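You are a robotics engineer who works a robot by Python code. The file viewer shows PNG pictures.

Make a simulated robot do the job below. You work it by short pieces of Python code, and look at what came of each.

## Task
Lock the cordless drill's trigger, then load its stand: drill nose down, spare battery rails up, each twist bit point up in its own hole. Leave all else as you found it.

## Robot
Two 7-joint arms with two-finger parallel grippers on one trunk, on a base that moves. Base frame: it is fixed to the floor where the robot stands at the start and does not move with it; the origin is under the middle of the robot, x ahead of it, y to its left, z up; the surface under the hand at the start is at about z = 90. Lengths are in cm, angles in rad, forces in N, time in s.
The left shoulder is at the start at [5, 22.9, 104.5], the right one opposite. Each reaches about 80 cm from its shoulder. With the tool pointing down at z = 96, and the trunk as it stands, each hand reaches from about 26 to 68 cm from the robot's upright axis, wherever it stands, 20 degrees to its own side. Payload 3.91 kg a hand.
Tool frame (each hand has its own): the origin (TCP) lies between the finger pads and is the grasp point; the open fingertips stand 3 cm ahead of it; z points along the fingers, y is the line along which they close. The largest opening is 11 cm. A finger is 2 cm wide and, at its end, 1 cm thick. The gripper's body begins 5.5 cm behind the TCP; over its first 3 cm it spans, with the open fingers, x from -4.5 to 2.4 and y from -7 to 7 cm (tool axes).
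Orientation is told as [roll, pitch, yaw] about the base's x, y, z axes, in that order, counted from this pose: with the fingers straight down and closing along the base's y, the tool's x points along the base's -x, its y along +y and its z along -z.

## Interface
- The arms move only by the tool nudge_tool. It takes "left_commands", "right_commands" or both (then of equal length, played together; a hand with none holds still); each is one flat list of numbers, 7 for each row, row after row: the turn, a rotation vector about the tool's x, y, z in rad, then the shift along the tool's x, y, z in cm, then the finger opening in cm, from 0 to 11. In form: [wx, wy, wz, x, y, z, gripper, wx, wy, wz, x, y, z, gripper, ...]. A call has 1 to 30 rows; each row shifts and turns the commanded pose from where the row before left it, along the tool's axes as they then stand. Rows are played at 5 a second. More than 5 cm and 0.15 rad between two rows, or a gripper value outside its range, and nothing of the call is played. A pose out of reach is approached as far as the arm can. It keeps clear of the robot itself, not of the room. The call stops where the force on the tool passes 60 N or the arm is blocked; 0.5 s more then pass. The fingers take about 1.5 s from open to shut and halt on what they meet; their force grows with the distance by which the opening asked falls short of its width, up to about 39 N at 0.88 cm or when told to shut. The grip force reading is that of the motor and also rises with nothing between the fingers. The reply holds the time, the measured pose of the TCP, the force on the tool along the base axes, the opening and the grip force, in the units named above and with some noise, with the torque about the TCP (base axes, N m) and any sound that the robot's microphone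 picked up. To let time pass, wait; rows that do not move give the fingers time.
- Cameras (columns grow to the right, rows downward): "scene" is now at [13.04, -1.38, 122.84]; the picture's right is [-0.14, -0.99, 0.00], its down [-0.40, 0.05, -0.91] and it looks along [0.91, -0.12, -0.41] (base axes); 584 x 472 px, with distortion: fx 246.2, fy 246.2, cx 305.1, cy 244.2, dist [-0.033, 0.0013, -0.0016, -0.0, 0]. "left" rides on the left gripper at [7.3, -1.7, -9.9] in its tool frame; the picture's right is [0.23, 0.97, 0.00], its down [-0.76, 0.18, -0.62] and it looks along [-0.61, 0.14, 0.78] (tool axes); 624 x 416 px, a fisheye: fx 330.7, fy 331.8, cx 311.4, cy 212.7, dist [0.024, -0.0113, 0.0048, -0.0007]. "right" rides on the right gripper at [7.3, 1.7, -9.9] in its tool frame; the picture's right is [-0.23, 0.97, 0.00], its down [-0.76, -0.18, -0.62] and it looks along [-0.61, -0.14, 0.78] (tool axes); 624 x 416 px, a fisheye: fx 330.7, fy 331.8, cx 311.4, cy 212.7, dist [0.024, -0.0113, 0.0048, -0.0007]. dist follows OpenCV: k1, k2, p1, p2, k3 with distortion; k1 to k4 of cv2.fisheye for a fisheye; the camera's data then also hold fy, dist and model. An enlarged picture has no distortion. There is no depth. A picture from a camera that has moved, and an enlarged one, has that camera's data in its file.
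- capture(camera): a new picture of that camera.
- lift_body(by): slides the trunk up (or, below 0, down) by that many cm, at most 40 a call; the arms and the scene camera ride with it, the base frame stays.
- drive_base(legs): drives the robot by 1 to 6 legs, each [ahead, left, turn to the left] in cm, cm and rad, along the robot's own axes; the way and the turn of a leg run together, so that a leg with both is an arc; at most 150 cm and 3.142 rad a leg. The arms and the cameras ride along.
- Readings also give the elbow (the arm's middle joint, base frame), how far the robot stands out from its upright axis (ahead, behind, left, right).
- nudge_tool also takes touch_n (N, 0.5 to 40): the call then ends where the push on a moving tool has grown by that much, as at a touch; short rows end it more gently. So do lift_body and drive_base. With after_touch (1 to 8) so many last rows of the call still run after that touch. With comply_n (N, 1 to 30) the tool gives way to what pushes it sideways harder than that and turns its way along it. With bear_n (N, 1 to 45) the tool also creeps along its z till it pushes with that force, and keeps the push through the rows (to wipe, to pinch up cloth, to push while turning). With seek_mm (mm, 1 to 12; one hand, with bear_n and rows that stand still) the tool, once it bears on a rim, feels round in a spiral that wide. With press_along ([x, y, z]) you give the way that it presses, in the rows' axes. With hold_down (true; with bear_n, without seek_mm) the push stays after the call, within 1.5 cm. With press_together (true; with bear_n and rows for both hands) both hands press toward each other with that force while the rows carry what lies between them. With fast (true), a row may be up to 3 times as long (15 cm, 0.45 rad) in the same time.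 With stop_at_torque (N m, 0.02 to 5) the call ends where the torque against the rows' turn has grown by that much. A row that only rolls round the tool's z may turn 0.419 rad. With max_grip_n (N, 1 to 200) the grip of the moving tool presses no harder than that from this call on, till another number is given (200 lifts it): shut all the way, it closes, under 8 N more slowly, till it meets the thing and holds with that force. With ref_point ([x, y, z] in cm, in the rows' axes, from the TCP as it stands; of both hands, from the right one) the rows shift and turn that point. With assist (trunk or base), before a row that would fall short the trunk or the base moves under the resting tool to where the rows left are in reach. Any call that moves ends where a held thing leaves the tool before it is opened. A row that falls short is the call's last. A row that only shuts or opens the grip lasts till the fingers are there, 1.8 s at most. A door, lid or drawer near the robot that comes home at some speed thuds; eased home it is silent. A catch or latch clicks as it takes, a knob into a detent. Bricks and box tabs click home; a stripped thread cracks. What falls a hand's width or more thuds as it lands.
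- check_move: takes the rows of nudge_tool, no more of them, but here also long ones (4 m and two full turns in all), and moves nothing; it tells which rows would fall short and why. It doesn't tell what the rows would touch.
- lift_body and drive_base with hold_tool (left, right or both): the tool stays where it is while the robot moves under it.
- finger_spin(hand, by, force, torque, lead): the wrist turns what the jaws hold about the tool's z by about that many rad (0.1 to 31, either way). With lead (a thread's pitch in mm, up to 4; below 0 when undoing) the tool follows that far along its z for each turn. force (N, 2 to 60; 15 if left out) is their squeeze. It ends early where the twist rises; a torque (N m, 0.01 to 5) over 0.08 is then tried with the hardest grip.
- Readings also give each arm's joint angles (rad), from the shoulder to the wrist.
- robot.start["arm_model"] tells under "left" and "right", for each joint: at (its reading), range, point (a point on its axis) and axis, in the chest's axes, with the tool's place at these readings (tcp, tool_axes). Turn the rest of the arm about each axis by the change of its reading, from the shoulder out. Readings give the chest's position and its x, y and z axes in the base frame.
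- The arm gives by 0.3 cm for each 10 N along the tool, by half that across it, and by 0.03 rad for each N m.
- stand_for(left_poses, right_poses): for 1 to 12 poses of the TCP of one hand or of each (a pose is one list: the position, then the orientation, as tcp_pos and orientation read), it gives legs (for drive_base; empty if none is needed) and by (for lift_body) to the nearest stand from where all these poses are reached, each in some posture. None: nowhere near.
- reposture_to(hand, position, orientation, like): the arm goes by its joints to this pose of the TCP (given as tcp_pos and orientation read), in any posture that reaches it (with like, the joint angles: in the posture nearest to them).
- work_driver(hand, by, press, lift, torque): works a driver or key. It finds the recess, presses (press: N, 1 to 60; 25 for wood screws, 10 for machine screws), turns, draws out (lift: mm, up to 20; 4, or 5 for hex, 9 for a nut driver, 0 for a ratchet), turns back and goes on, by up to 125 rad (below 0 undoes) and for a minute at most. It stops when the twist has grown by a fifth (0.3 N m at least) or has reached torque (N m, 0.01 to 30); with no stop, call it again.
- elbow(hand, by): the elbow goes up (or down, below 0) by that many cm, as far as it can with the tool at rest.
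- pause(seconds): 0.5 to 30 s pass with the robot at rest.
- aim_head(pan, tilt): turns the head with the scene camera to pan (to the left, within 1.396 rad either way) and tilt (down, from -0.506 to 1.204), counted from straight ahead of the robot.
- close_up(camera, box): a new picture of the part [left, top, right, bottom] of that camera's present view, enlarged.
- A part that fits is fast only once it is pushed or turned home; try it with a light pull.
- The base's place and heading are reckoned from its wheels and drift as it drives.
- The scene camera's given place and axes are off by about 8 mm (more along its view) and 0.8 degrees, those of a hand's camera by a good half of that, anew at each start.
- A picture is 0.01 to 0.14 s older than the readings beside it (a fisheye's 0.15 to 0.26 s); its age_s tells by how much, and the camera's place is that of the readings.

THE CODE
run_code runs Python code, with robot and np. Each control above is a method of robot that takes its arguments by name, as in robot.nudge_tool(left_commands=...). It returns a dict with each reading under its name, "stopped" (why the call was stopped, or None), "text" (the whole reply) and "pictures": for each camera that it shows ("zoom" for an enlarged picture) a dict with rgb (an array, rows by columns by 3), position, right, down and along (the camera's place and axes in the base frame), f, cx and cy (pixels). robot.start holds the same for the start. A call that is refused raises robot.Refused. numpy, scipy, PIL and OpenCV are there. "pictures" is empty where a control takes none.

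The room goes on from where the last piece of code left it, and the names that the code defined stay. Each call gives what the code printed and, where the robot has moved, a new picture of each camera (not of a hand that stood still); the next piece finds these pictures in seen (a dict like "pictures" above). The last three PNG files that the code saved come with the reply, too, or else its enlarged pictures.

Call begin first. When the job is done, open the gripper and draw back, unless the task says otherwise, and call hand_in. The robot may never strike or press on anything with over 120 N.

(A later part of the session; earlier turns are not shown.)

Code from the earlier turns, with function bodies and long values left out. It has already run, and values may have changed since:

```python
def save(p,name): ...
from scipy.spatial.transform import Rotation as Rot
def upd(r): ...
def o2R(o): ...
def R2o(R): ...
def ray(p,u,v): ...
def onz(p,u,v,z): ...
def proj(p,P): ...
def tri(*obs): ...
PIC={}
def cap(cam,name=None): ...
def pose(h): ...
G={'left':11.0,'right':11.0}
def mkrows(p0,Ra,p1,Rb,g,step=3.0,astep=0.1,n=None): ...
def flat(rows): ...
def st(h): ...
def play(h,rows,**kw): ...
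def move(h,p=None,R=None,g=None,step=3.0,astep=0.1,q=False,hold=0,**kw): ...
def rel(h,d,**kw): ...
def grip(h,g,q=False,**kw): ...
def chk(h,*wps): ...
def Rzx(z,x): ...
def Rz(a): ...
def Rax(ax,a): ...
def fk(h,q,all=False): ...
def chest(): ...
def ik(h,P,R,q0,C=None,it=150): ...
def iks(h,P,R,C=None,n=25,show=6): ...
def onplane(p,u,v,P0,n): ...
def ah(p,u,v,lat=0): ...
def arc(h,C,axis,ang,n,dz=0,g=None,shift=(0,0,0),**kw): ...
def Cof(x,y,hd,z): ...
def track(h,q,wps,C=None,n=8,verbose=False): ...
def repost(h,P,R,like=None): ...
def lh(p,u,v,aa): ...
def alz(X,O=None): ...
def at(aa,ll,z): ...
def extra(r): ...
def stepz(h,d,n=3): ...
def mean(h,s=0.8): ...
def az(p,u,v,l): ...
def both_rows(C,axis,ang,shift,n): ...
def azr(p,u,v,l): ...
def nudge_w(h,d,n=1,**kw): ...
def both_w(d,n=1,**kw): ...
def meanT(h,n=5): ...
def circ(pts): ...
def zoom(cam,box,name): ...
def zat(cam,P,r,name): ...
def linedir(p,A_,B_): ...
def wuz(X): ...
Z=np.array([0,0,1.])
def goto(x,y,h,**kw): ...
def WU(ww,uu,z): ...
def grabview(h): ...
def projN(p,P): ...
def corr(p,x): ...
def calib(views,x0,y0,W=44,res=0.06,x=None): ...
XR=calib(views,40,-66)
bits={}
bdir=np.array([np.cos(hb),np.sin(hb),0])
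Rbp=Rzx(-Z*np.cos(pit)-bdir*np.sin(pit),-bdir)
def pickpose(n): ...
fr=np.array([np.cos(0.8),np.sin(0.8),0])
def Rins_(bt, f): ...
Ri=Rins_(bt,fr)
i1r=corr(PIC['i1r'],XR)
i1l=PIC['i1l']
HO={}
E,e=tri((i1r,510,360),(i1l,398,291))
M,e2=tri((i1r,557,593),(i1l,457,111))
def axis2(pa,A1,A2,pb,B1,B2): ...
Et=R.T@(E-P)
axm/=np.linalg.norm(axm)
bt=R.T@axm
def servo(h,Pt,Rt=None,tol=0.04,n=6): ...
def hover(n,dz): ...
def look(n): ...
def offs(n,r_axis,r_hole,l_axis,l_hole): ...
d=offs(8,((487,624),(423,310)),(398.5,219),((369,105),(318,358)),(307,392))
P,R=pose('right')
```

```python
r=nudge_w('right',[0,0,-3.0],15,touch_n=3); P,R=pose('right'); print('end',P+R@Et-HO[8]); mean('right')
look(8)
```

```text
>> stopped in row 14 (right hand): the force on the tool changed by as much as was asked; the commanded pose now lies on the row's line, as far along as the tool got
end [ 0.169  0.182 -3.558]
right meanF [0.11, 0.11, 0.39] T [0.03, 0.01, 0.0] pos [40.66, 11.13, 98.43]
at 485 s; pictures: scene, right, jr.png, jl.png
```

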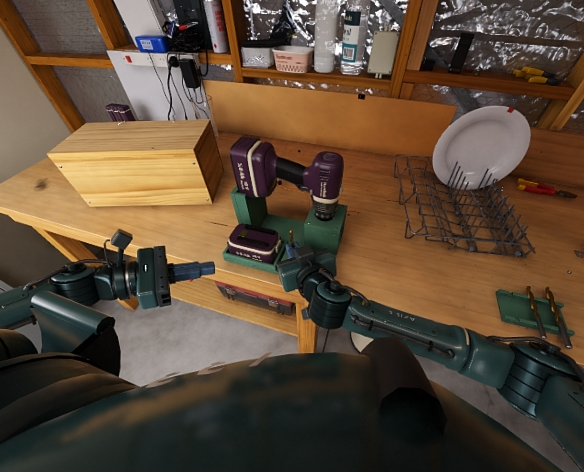

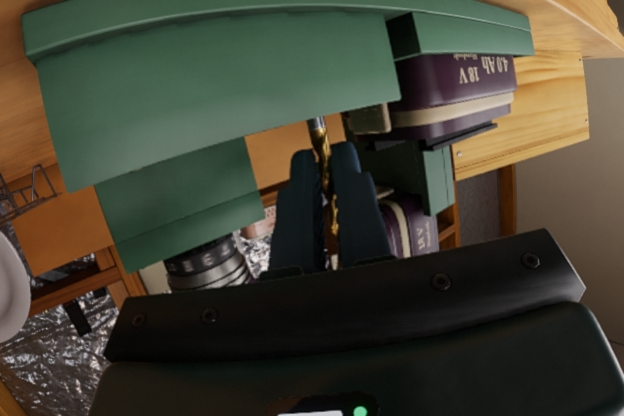

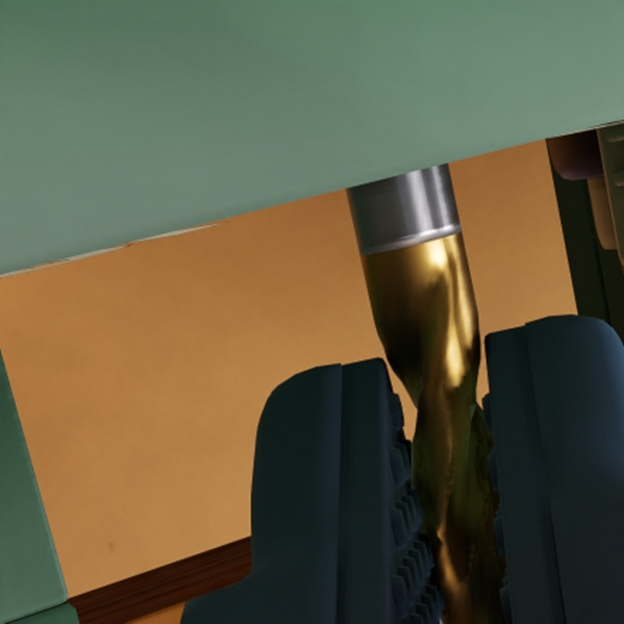

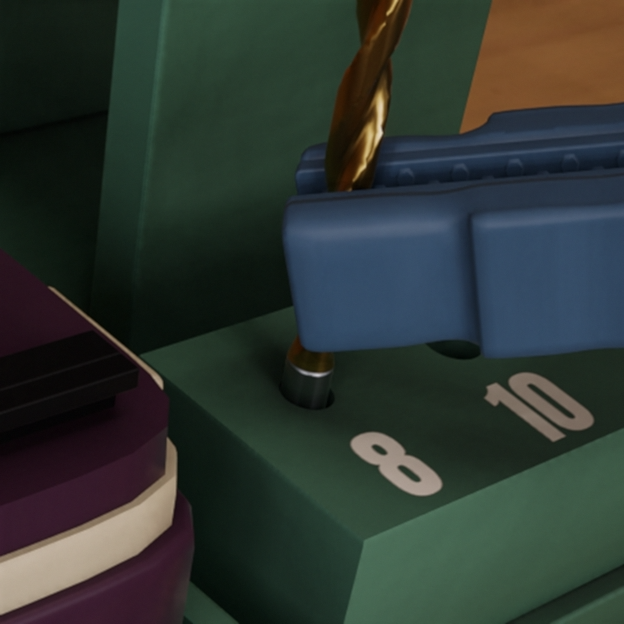

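```python
def release():
    grip('right',1.6,q=True); grip('right',2.4,q=True)
    P,R=pose('right'); move('right',P-fr*5+[0,0,2],R,step=0.7,touch_n=2,q=True)
    move('right',pose('right')[0]-fr*2+[0,-4,8],R,step=2,q=True)
release(); zat('left',HO[10]+[0,0,3],80,'jl')
def topick(n):
    move('right',[42,-16,110],Ri,step=2.5,q=True)
    Pk=pickpose(n)
    move('right',Pk+[-2,2,14],Rbp,g=3.2,step=2.5,q=True)
    move('right',Pk+[0,0,2.5],Rbp,step=1.5); upd(robot.pause(seconds=0.5))
    zoom('right',[230,20,430,260],'q4z'); return Pk
Pk=topick(10)
```

```text
right pos [53.57, -43.11, 96.64] ori [0.004, 0.349, 0.125] F [0.3, -0.4, 0.1] T [-0.01, -0.04, 0.0] w 3.23 gf 0.1 
   q [1.328, 0.771, -1.567, 0.937, 1.59, -1.677, 0.164] el [31.46, -49.07, 121.57] stopped None chest [-1.31, -9.52, 127.2]
at 499 s; pictures: scene, right, jl.png, q4z.png
```

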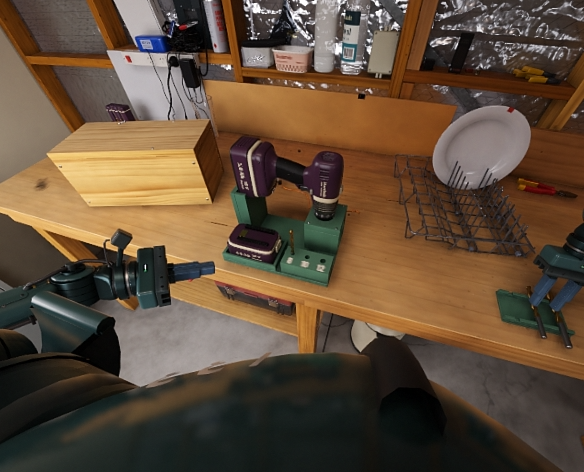

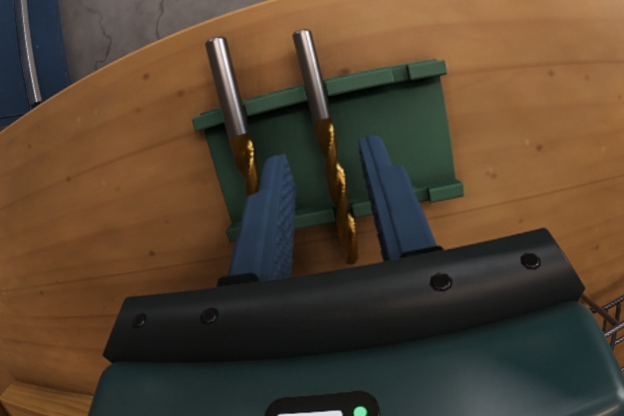

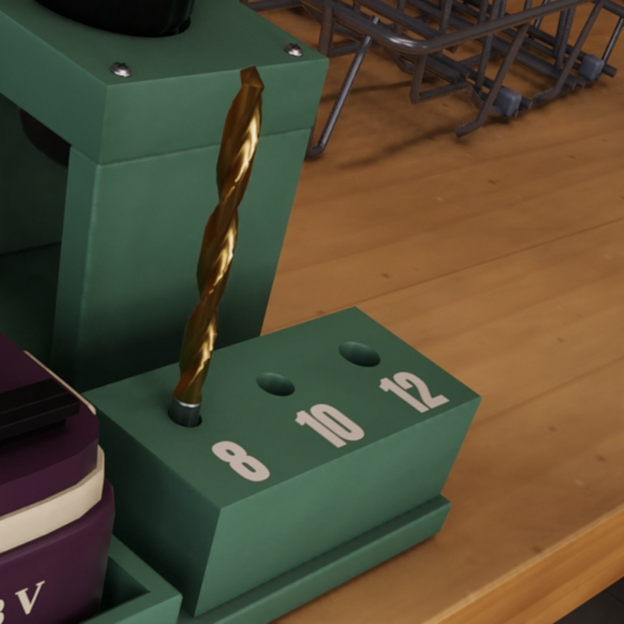

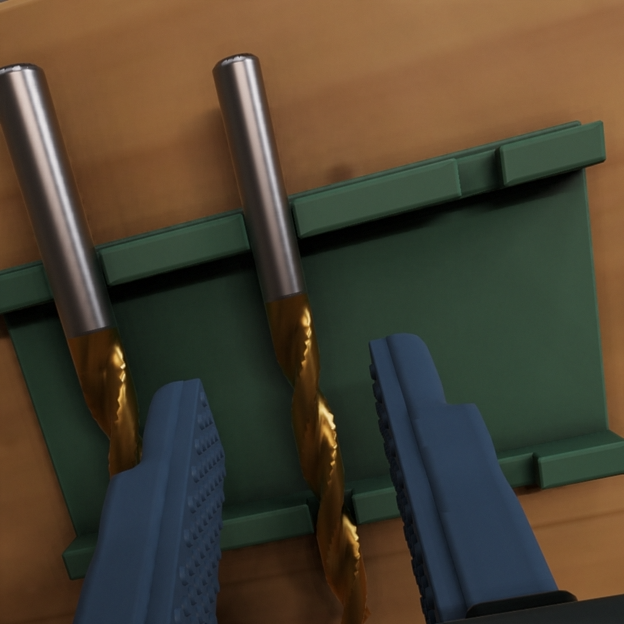

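```python
def pick_and_bring(n,Pk):
    global Et,bt,Ri
    r=move('right',Pk+[0,0.05,0],Rbp,step=0.4,touch_n=3,q=True)
    grip('right',n/10+0.7,q=True); grip('right',0)
    P,R=pose('right'); Et=R.T@(bits[n][0]+[0.1,0.07,-0.07]-P); bt=R.T@bdir; print(Et,bt); Et[1]=0; bt[1]=0; bt/=np.linalg.norm(bt)
    rel('right',[0,0,3],step=0.5,q=True); rel('right',[-2,2,12],step=2,q=True)
    Ri=Rins_(bt,fr); Ph=HO[n]+[0,0,3]-Ri@Et
    move('right',[42,-16,111],Ri,step=2,astep=0.08,q=True)
    move('right',Ph-fr*5+[0,0,1],Ri,step=2,q=True)
    move('right',Ph-fr*1,Ri,step=1,touch_n=3)
    upd(robot.pause(seconds=0.5))
    zat('right',HO[n]+[0,0,3.5],90,'i1r'); zat('left',HO[n]+[0,0,3.5],75,'i1l')
pick_and_bring(10,Pk)
```

```text
right pos [53.42, -42.92, 94.02] ori [-0.001, 0.347, 0.13] F [0.4, -0.4, -0.6] T [0.0, -0.03, -0.03] w 0.85 gf 39.4 
   q [1.279, 0.752, -1.567, 0.915, 1.573, -1.63, 0.155] el [31.62, -48.25, 120.27] stopped None chest [-1.29, -9.52, 127.2]
[6.363 0.024 4.446] [-0.94  -0.002 -0.34 ]
right pos [40.47, 6.59, 105.76] ori [0.012, -1.232, 0.79] F [0.4, 0.6, -0.9] T [-0.03, -0.01, -0.02] w 0.85 gf 38.4 
   q [0.88, 0.304, -1.442, 1.991, -0.126, -1.026, 1.143] el [30.42, -36.12, 107.97] stopped None chest [-1.41, -9.47, 127.35]
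at 517 s; pictures: scene, right, i1r.png, i1l.png
```

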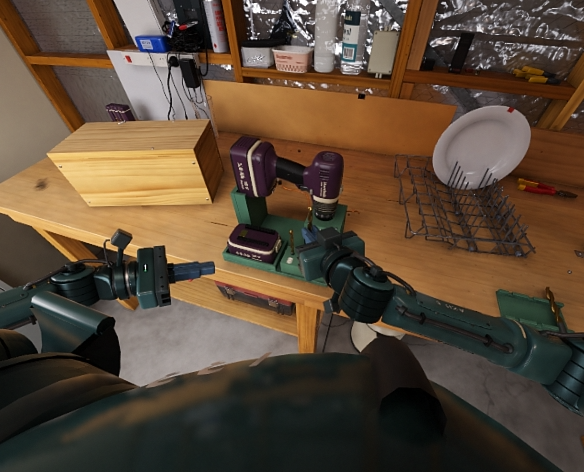

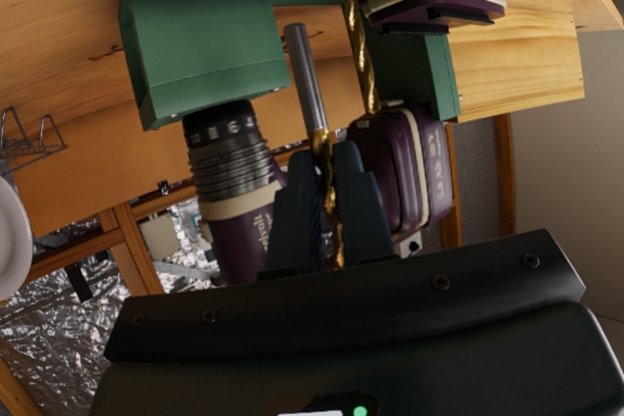

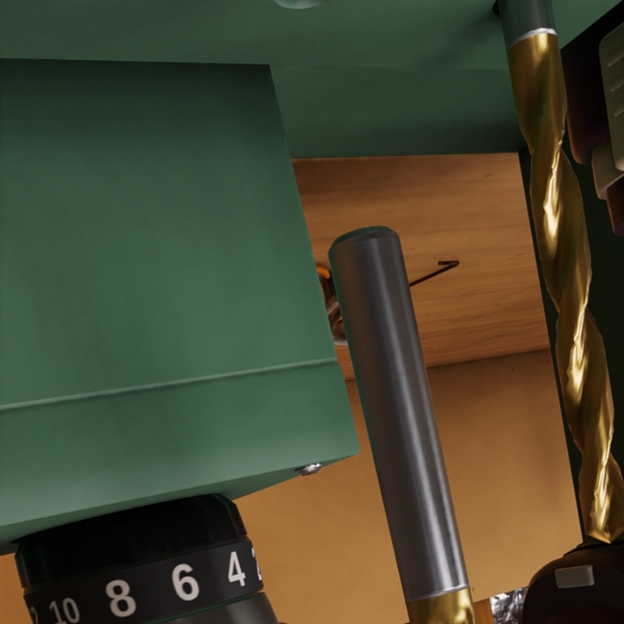

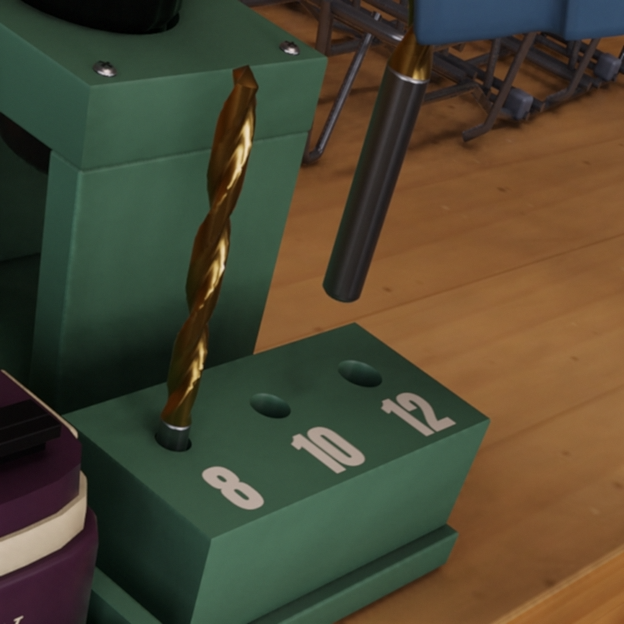

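```python
def refit(er,el,mr,ml):
    global Et,bt
    i1r=corr(PIC['i1r'],XR); i1l=PIC['i1l']
    E,e=tri((i1r,*er),(i1l,*el)); ax=axis2(i1r,er,mr,i1l,el,ml); P,R=pose('right')
    print(E,e,'pred',P+R@Et,'axis',ax,'pred',R@bt)
    Et=R.T@(E-P); b=0.5*(ax+R@bt); bt=R.T@(b/np.linalg.norm(b))
refit((362,237),(342,291),(437,596),(407,73))
hover(10,0.5); look(10)
```

```text
[41.806  7.928 98.281] [0.11, 0.11] pred [41.877  8.063 98.301] axis [ 0.005 -0.008  1.   ] pred [-0.003 -0.009  1.   ]
end err [0.094 0.011 0.495] axis [0.007 0.003 1.   ] 5
at 523 s; pictures: scene, right, jr.png, jl.png
```

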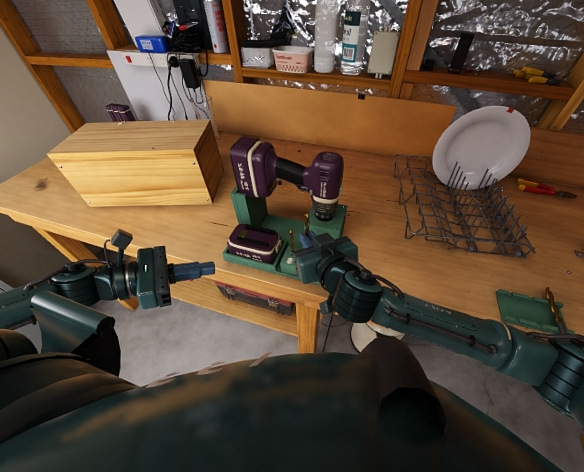

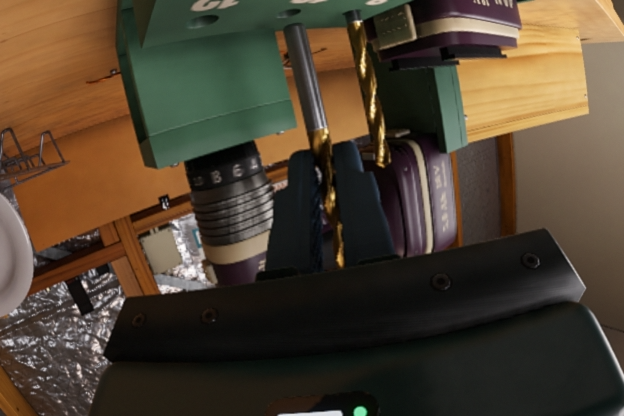

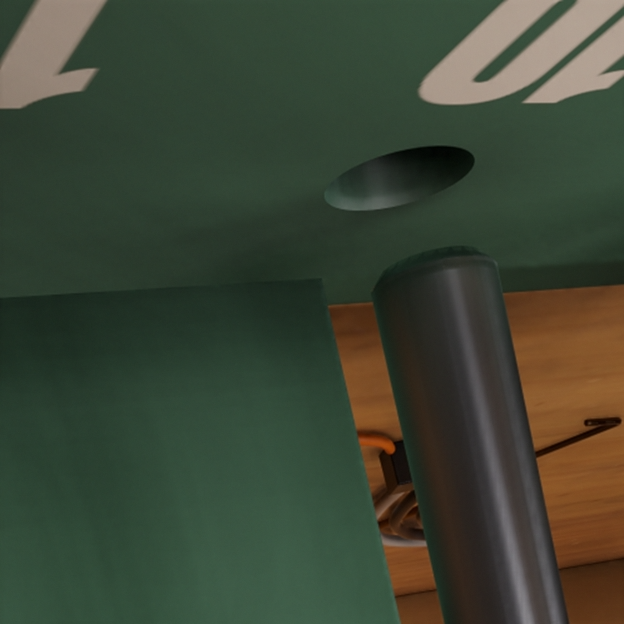

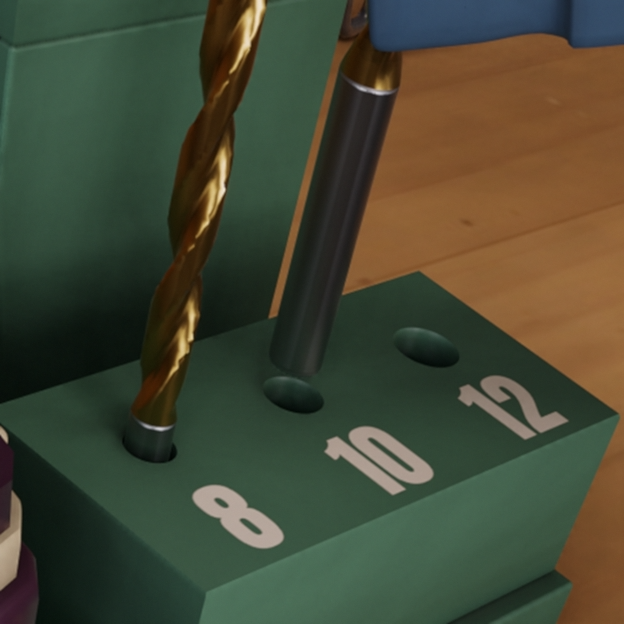

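```python
d=offs(10,((507,624),(435,279)),(399.5,179),((370,80),(296,360)),(293,394))
def fine(Pt,n=8):
    for i in range(n):
        P,R=pose('right'); e=Pt-(P+R@Et)
        if np.linalg.norm(e[:2])<0.04: break
        e[2]*=0.3
        play('right',[[0,0,0]+list(R.T@e*0.5)+[G['right']]]+[[0]*6+[G['right']]]*3)
    P,R=pose('right'); print('fine err',P+R@Et-Pt,i)
P,R=pose('right'); Tg=P+R@Et-d; Tg[2]=HO[10][2]+0.4; print(Tg-HO[10])
fine(Tg); look(10)
```

```text
bit axis minus hole [0.007 0.147]
[ 0.096 -0.124  0.4  ]
fine err [ 0.013 -0.07   0.037] 7
at 532 s; pictures: scene, jr.png, jl.png
```

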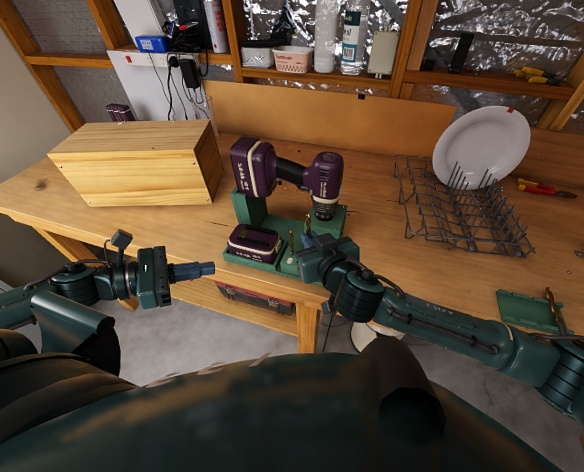

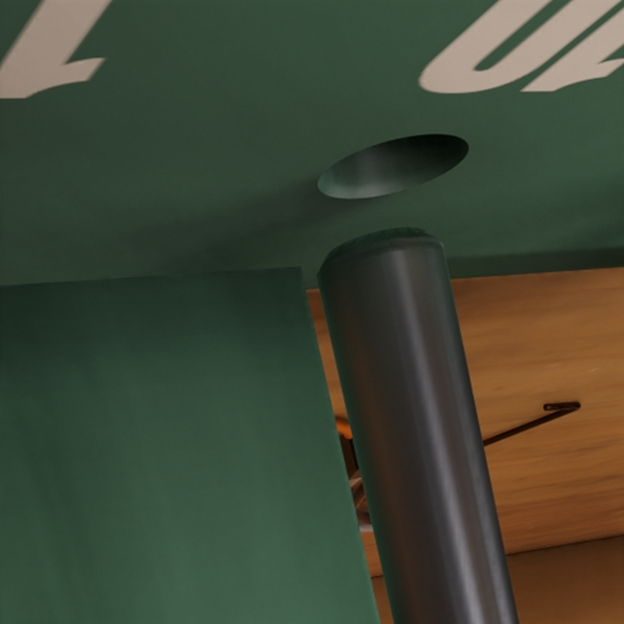

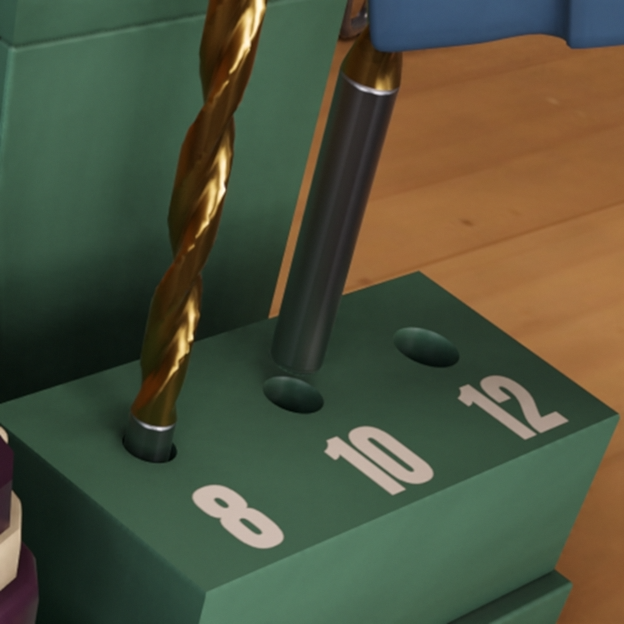

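```python
d=offs(10,((456,624),(380,262)),(393,166),((370,80),(298,357)),(293,394))
P,R=pose('right'); print(P+R@Et-HO[10])
play('right',[[0,0,0]+list(R.T@(-d*0.8+[0,0,-0.15]))+[0]]+[[0]*7]*3)
P,R=pose('right'); print(P+R@Et-HO[10]); look(10)
```

```text
bit axis minus hole [ 0.221 -0.115]
[ 0.109 -0.194  0.437]
[0.039 0.056 0.177]
at 533 s; pictures: scene, jr.png, jl.png
```

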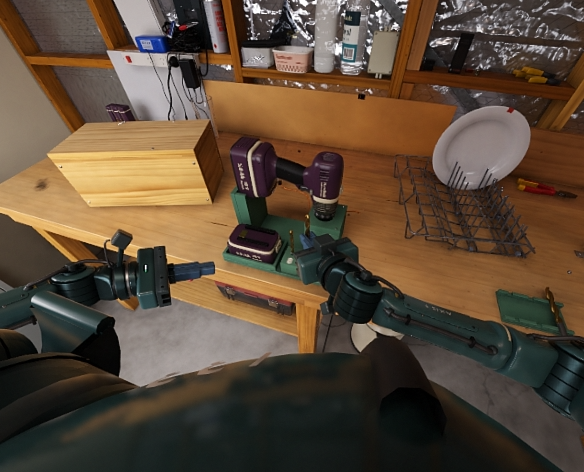

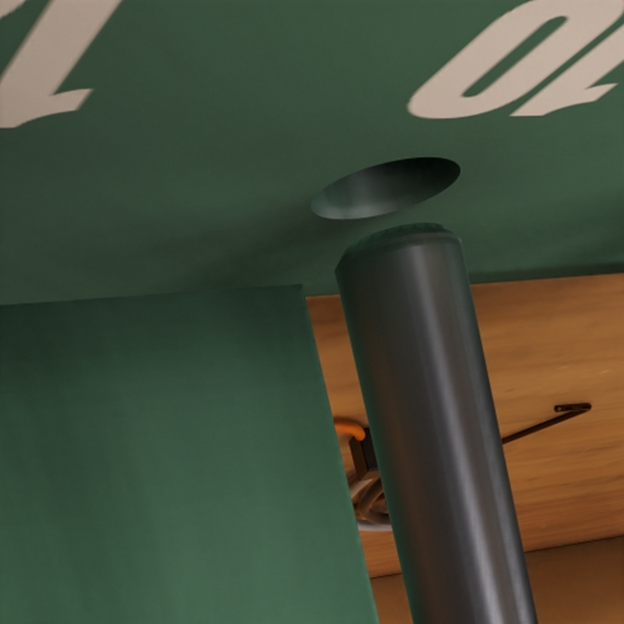

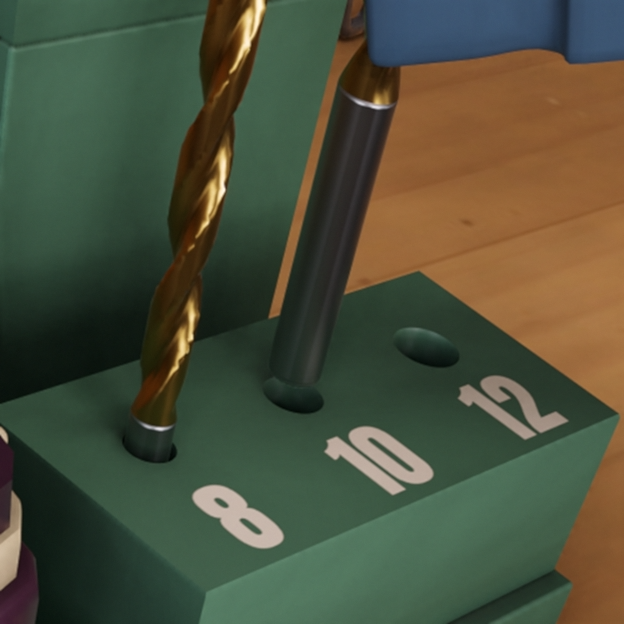

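```python
r=nudge_w('right',-fr*0.06+[0,0,-1.2],8,touch_n=2); P,R=pose('right'); print('end',P+R@Et-HO[10]); mean('right')
if not r['stopped']:
    r=nudge_w('right',[0,0,-3.2],16,touch_n=3); P,R=pose('right'); print('end',P+R@Et-HO[10]); mean('right')
zat('left',HO[10]+[0,0,3],70,'jl')
```

```text
>> stopped in row 6 (right hand): the force on the tool changed by as much as was asked; the commanded pose now lies on the row's line, as far along as the tool got
end [-0.021 -0.204 -0.243]
right meanF [-0.24, 0.23, -0.5] T [-0.01, -0.01, -0.02] pos [41.15, 7.16, 102.37]
at 536 s; pictures: scene, right, jl.png
```

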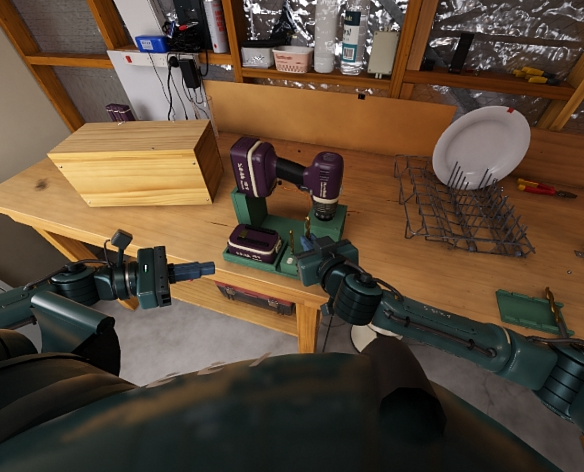

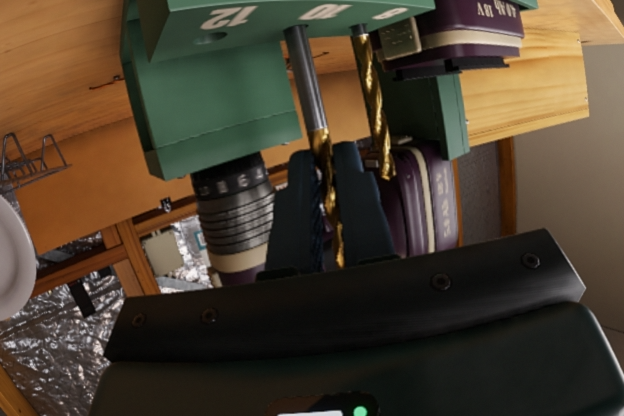

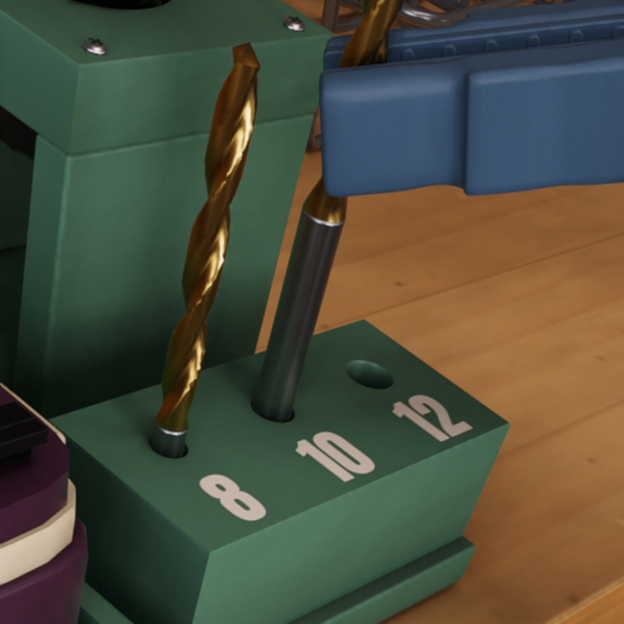

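```python
look(10)
```

```text
at 536 s; pictures: scene, jr.png, jl.png
```

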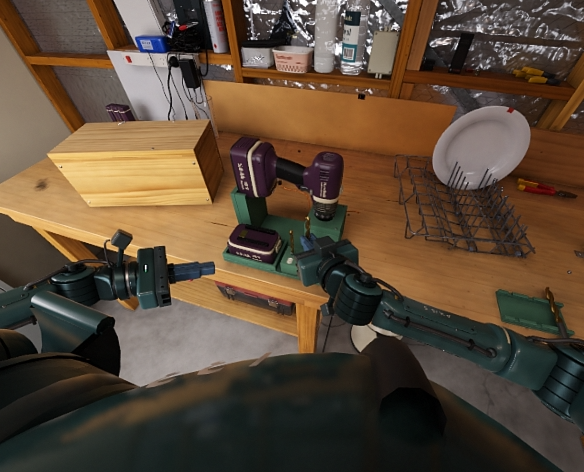

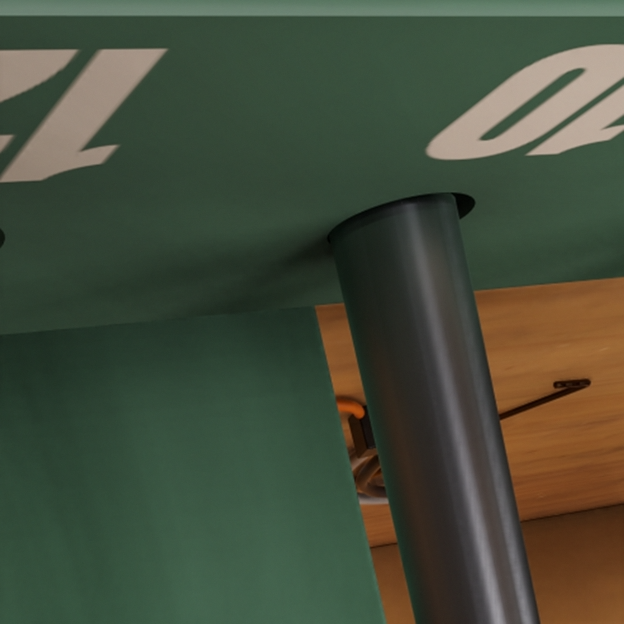

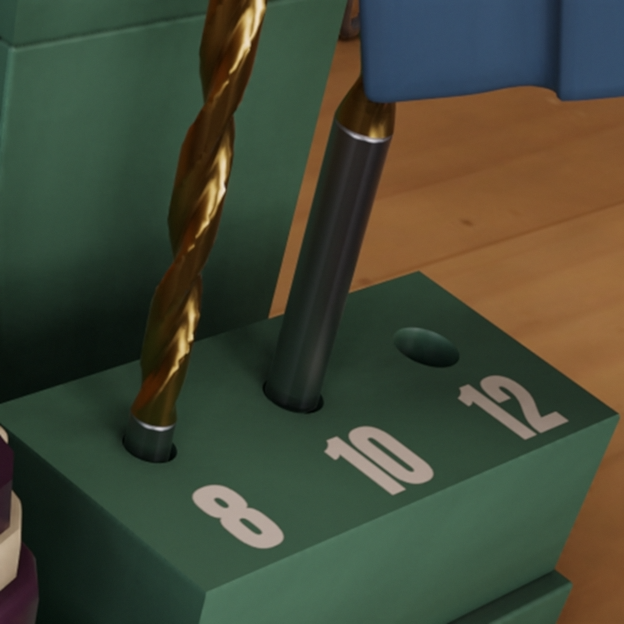

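```python
lr=np.cross(Z,fr)
def sink(n,lat=0):
    for k in range(4):
        P,R=pose('right'); dep=(P+R@Et-HO[n])[2]
        if dep<-3.4: break
        dz=-(4.1+dep); r=nudge_w('right',lr*lat*(k==0)+[0,0,dz],max(2,int(-dz/0.2)),touch_n=4); P,R=pose('right'); print('end',P+R@Et-HO[n]); r=mean('right')
        if np.linalg.norm(r['right_mean force'][:2])>3: break
sink(10,0.07)
zat('left',HO[10]+[0,0,3],70,'jl')
```

```text
>> stopped in row 12 (right hand): the force on the tool changed by as much as was asked; the commanded pose now lies on the row's line, as far along as the tool got
end [-0.059 -0.079 -2.382]
right meanF [-2.76, -2.21, -0.6] T [-0.15, 0.21, 0.03] pos [41.13, 7.33, 100.23]
at 540 s; pictures: scene, right, jl.png
```

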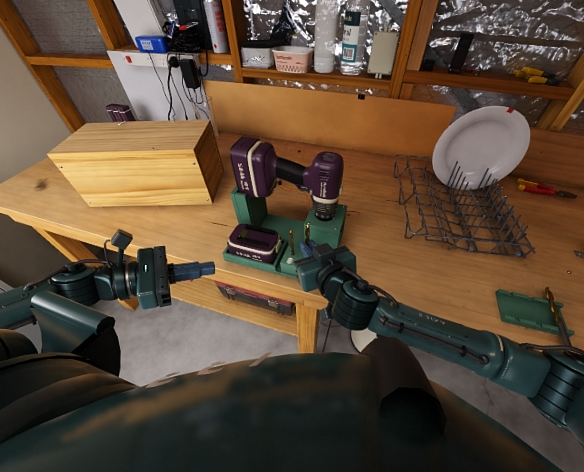

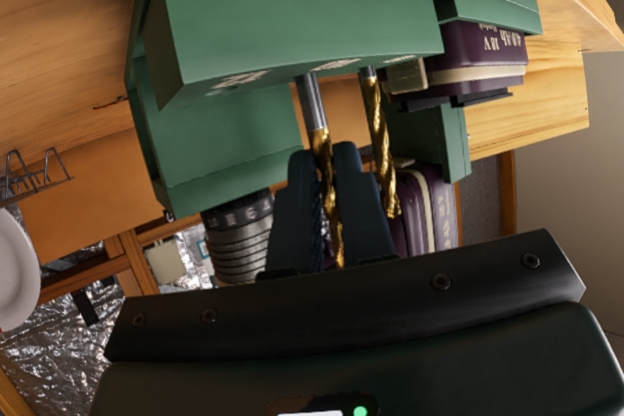

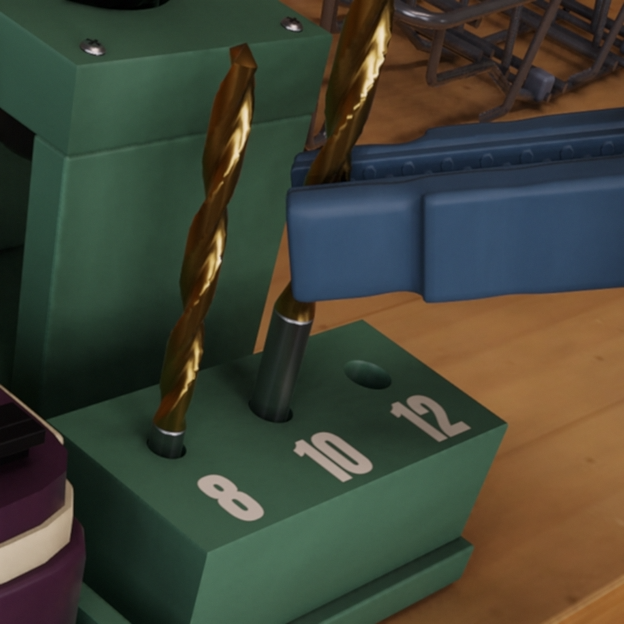

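```python
def sink(n):
    for k in range(8):
        r=mean('right',0.6); F=np.array(r['right_mean force']); P,R=pose('right'); dep=(P+R@Et-HO[n])[2]; print('  depth',dep)
        if np.linalg.norm(F[:2])>1.2:
            d=np.r_[F[:2],0]/np.linalg.norm(F[:2])*min(0.12,0.04+0.025*np.linalg.norm(F[:2])); play('right',[[0,0,0]+list(R.T@d)+[0]]+[[0]*7]*2); continue
        if dep<-3.4: break
        dz=-(4.1+dep); nudge_w('right',[0,0,dz],max(2,int(-dz/0.2)),touch_n=4)
sink(10)
zat('left',HO[10]+[0,0,3],70,'jl')
```

```text
right meanF [-4.0, -2.75, -0.44] T [-0.15, 0.22, 0.01] pos [41.13, 7.33, 100.23]
  depth -2.362382883137059
right meanF [-1.59, 0.71, -0.01] T [0.06, 0.05, 0.03] pos [41.13, 7.29, 100.13]
  depth -2.447625490809159
right meanF [0.45, -1.14, 0.08] T [-0.06, -0.07, -0.04] pos [41.03, 7.37, 100.15]
  depth -2.431070973582095
right meanF [1.86, -0.32, 0.08] T [-0.01, -0.09, -0.05] pos [40.99, 7.34, 100.14]
  depth -2.4373754671696304
right meanF [0.12, 0.55, -0.47] T [0.05, 0.02, 0.03] pos [41.09, 7.14, 100.01]
  depth -2.5675188099787505
  >> stopped in row 7 (right hand): the force on the tool changed by as much as was asked; the commanded pose now lies on the row's line, as far along as the tool got
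right meanF [0.24, 0.26, 0.07] T [0.01, -0.04, 0.02] pos [40.96, 7.2, 98.93]
  depth -3.645561382920846
at 549 s; pictures: scene, right, jl.png
```

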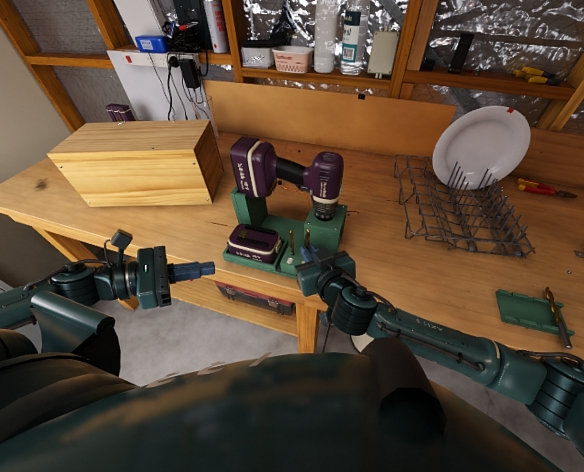

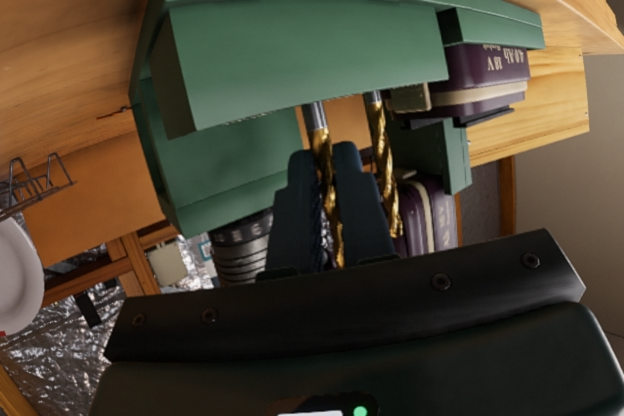

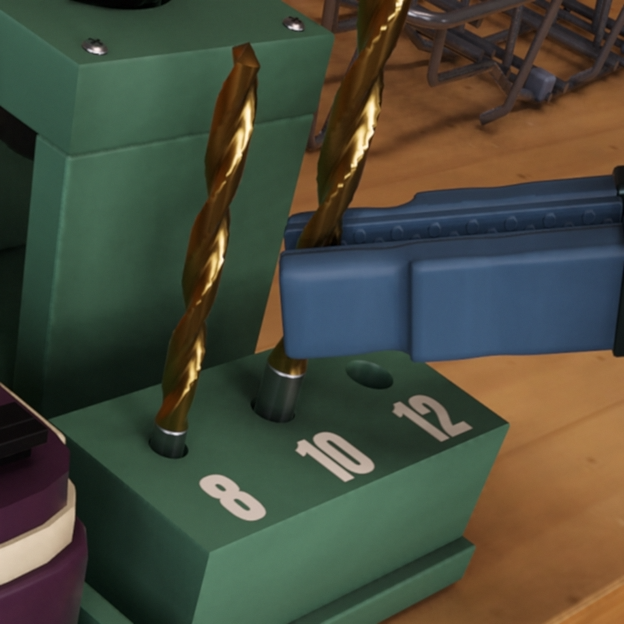

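```python
release(); zat('left',HO[10]+[0,0,4],85,'jl')
Pk=topick(12)
```

```text
right pos [53.88, -47.26, 96.7] ori [0.003, 0.348, 0.129] F [0.7, 0.3, 0.1] T [-0.02, 0.0, -0.01] w 3.16 gf 0.1 
   q [1.304, 0.789, -1.518, 0.829, 1.538, -1.689, 0.033] el [31.23, -48.83, 121.39] stopped None chest [-1.35, -9.5, 127.54]
at 563 s; pictures: scene, right, jl.png, q4z.png
```

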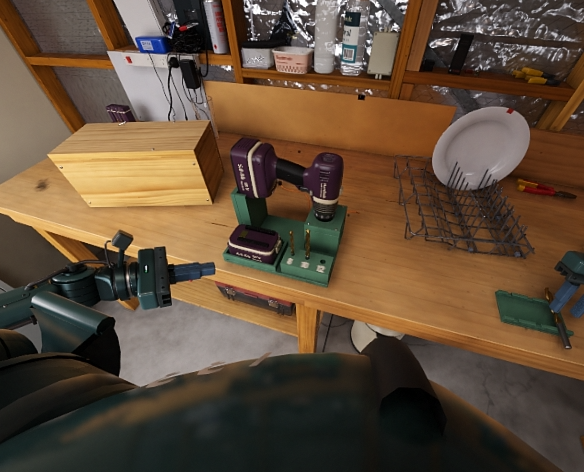

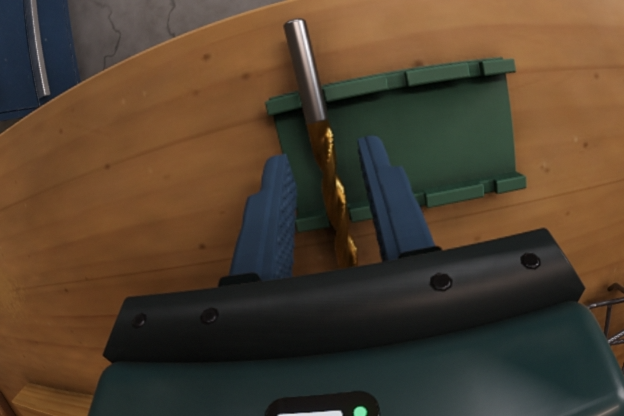

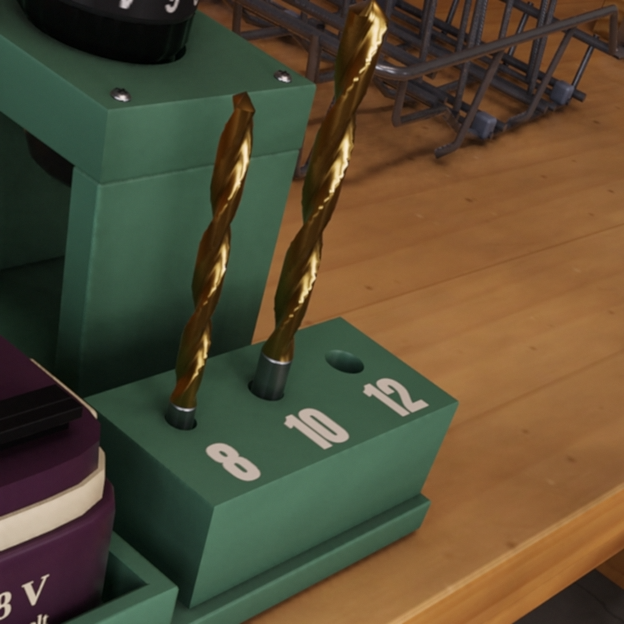

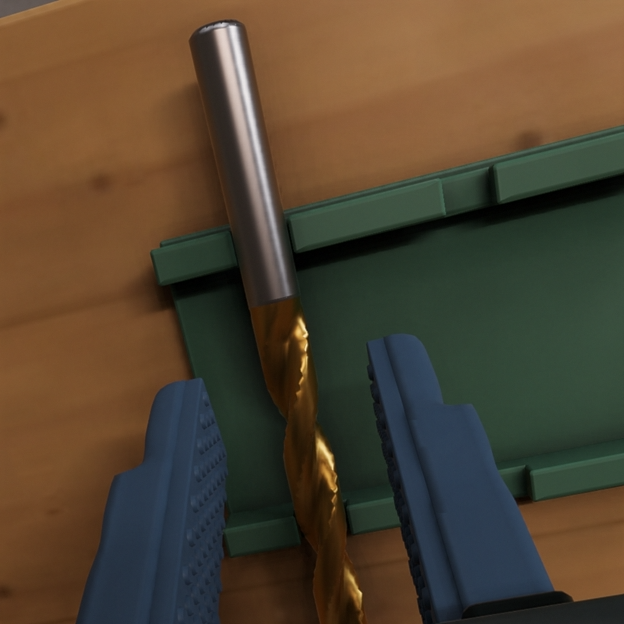

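```python
pick_and_bring(12,Pk)
```

```text
right pos [53.98, -47.54, 94.32] ori [0.0, 0.353, 0.134] F [-0.7, 3.4, 0.2] T [0.1, 0.05, -0.03] w 1.06 gf 39.4 
   q [1.262, 0.745, -1.517, 0.747, 1.529, -1.653, -0.007] el [31.5, -48.24, 120.1] stopped None chest [-1.34, -9.46, 127.54]
[7.062 0.204 4.961] [-0.938 -0.006 -0.346]
right pos [40.81, 2.41, 106.13] ori [-0.001, -1.222, 0.792] F [1.0, 0.8, -0.7] T [0.0, 0.05, -0.03] w 1.06 gf 39.3 
   q [0.873, 0.436, -1.415, 2.1, -0.087, -1.014, 1.122] el [29.78, -40.2, 109.18] stopped None chest [-1.38, -9.47, 127.14]
at 580 s; pictures: scene, right, i1r.png, i1l.png
```

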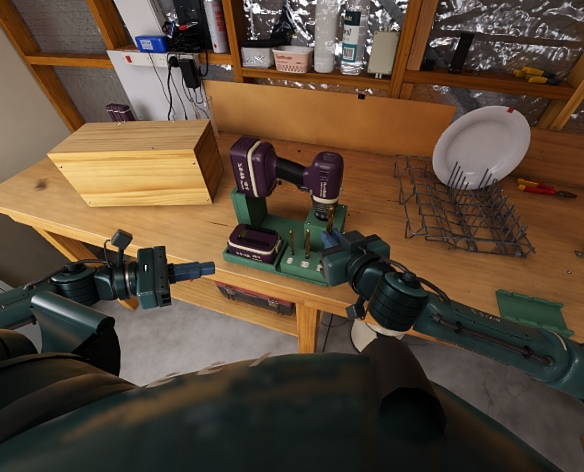

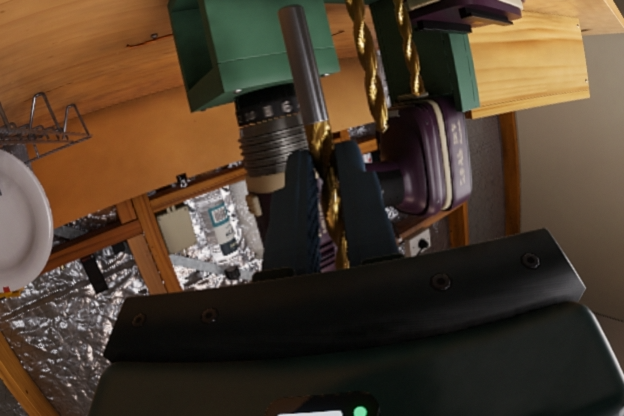

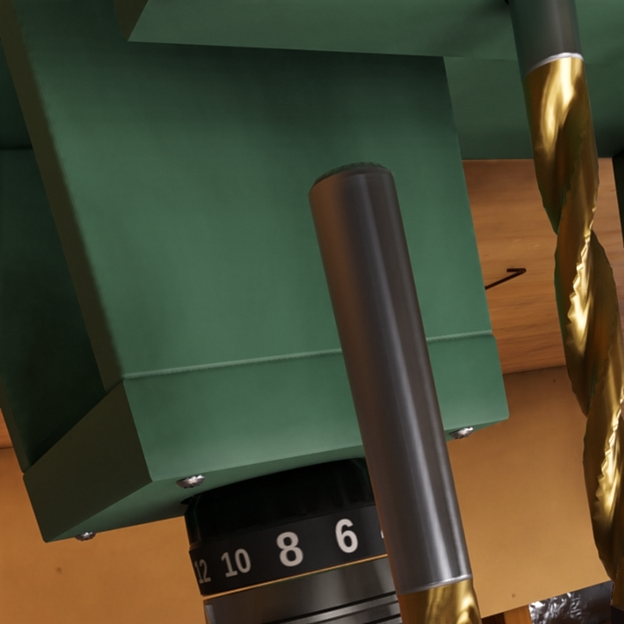

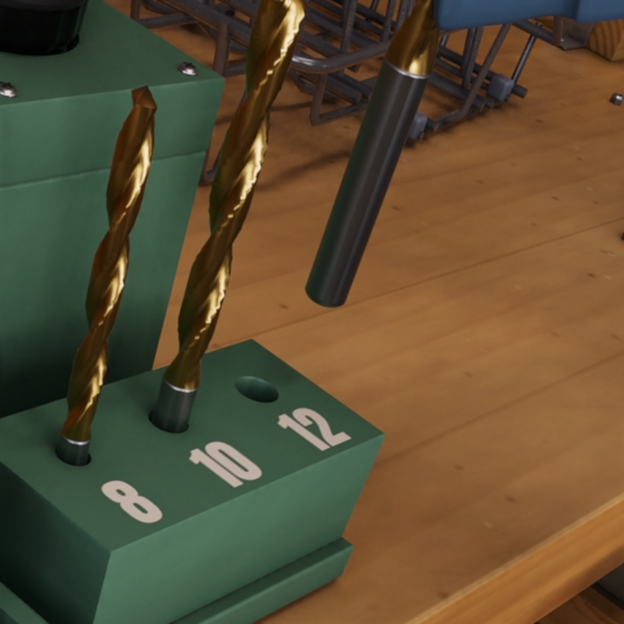

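```python
refit((351,175),(326,294),(435,587),(407,68))
hover(12,0.4); look(12)
```

```text
[42.293  4.021 97.854] [0.19, 0.19] pred [42.353  4.007 97.818] axis [ 0.002 -0.01   1.   ] pred [-0.003 -0.003  1.   ]
end err [-0.002  0.045  0.385] axis [0.006 0.008 1.   ] 5
at 586 s; pictures: scene, right, jr.png, jl.png
```

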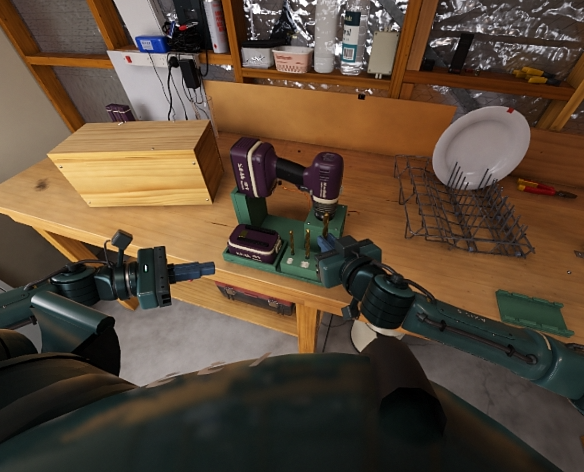

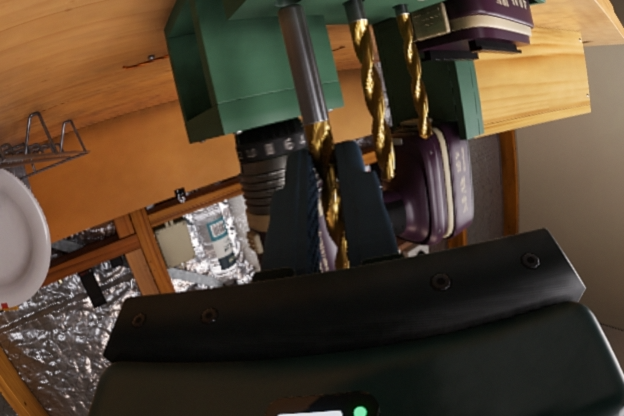

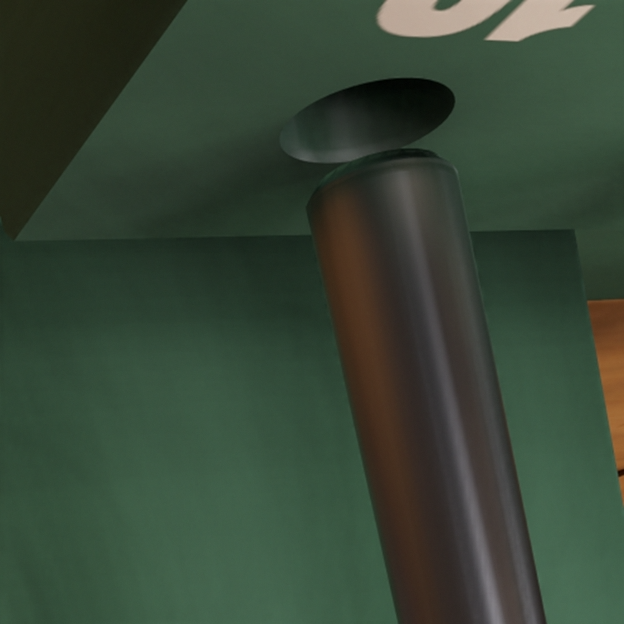

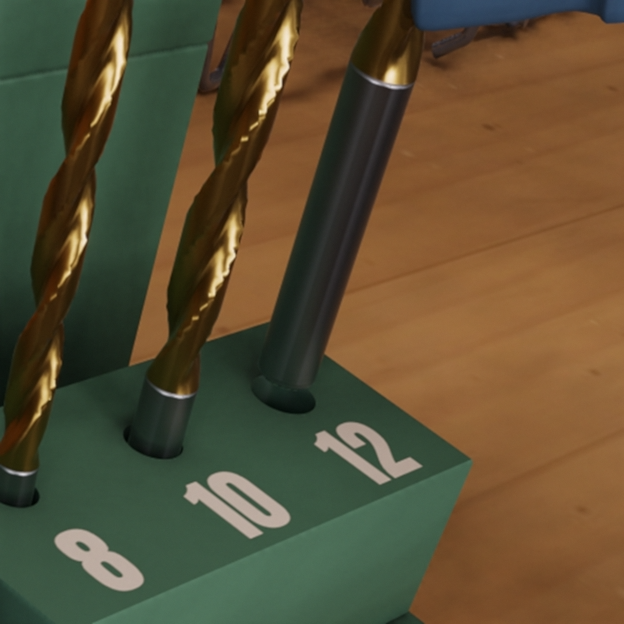

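```python
r=nudge_w('right',-fr*0.03+[0,0,-1.3],8,touch_n=3); P,R=pose('right'); dep=(P+R@Et-HO[12]); print('end',dep)
if dep[2]<-0.6: sink(12)
zat('left',HO[12]+[0,0,2],60,'jl'); zat('right',HO[12]+[0,0,1],60,'jr')
```

```text
end [ 0.017 -0.021 -0.901]
right meanF [-0.33, 0.36, -1.07] T [-0.01, 0.05, 0.01] pos [41.59, 3.25, 102.45]
  depth -0.9126598817730809
  >> stopped in row 15 (right hand): the force on the tool changed by as much as was asked; the commanded pose now lies on the row's line, as far along as the tool got
right meanF [-2.14, -0.68, -0.39] T [0.0, 0.13, 0.05] pos [41.48, 3.26, 99.83]
  depth -3.5347165583504676
right meanF [-0.58, -0.34, -0.05] T [0.0, 0.02, 0.01] pos [41.37, 3.27, 99.88]
  depth -3.4677547312781343
at 595 s; pictures: scene, right, jl.png, jr.png
```

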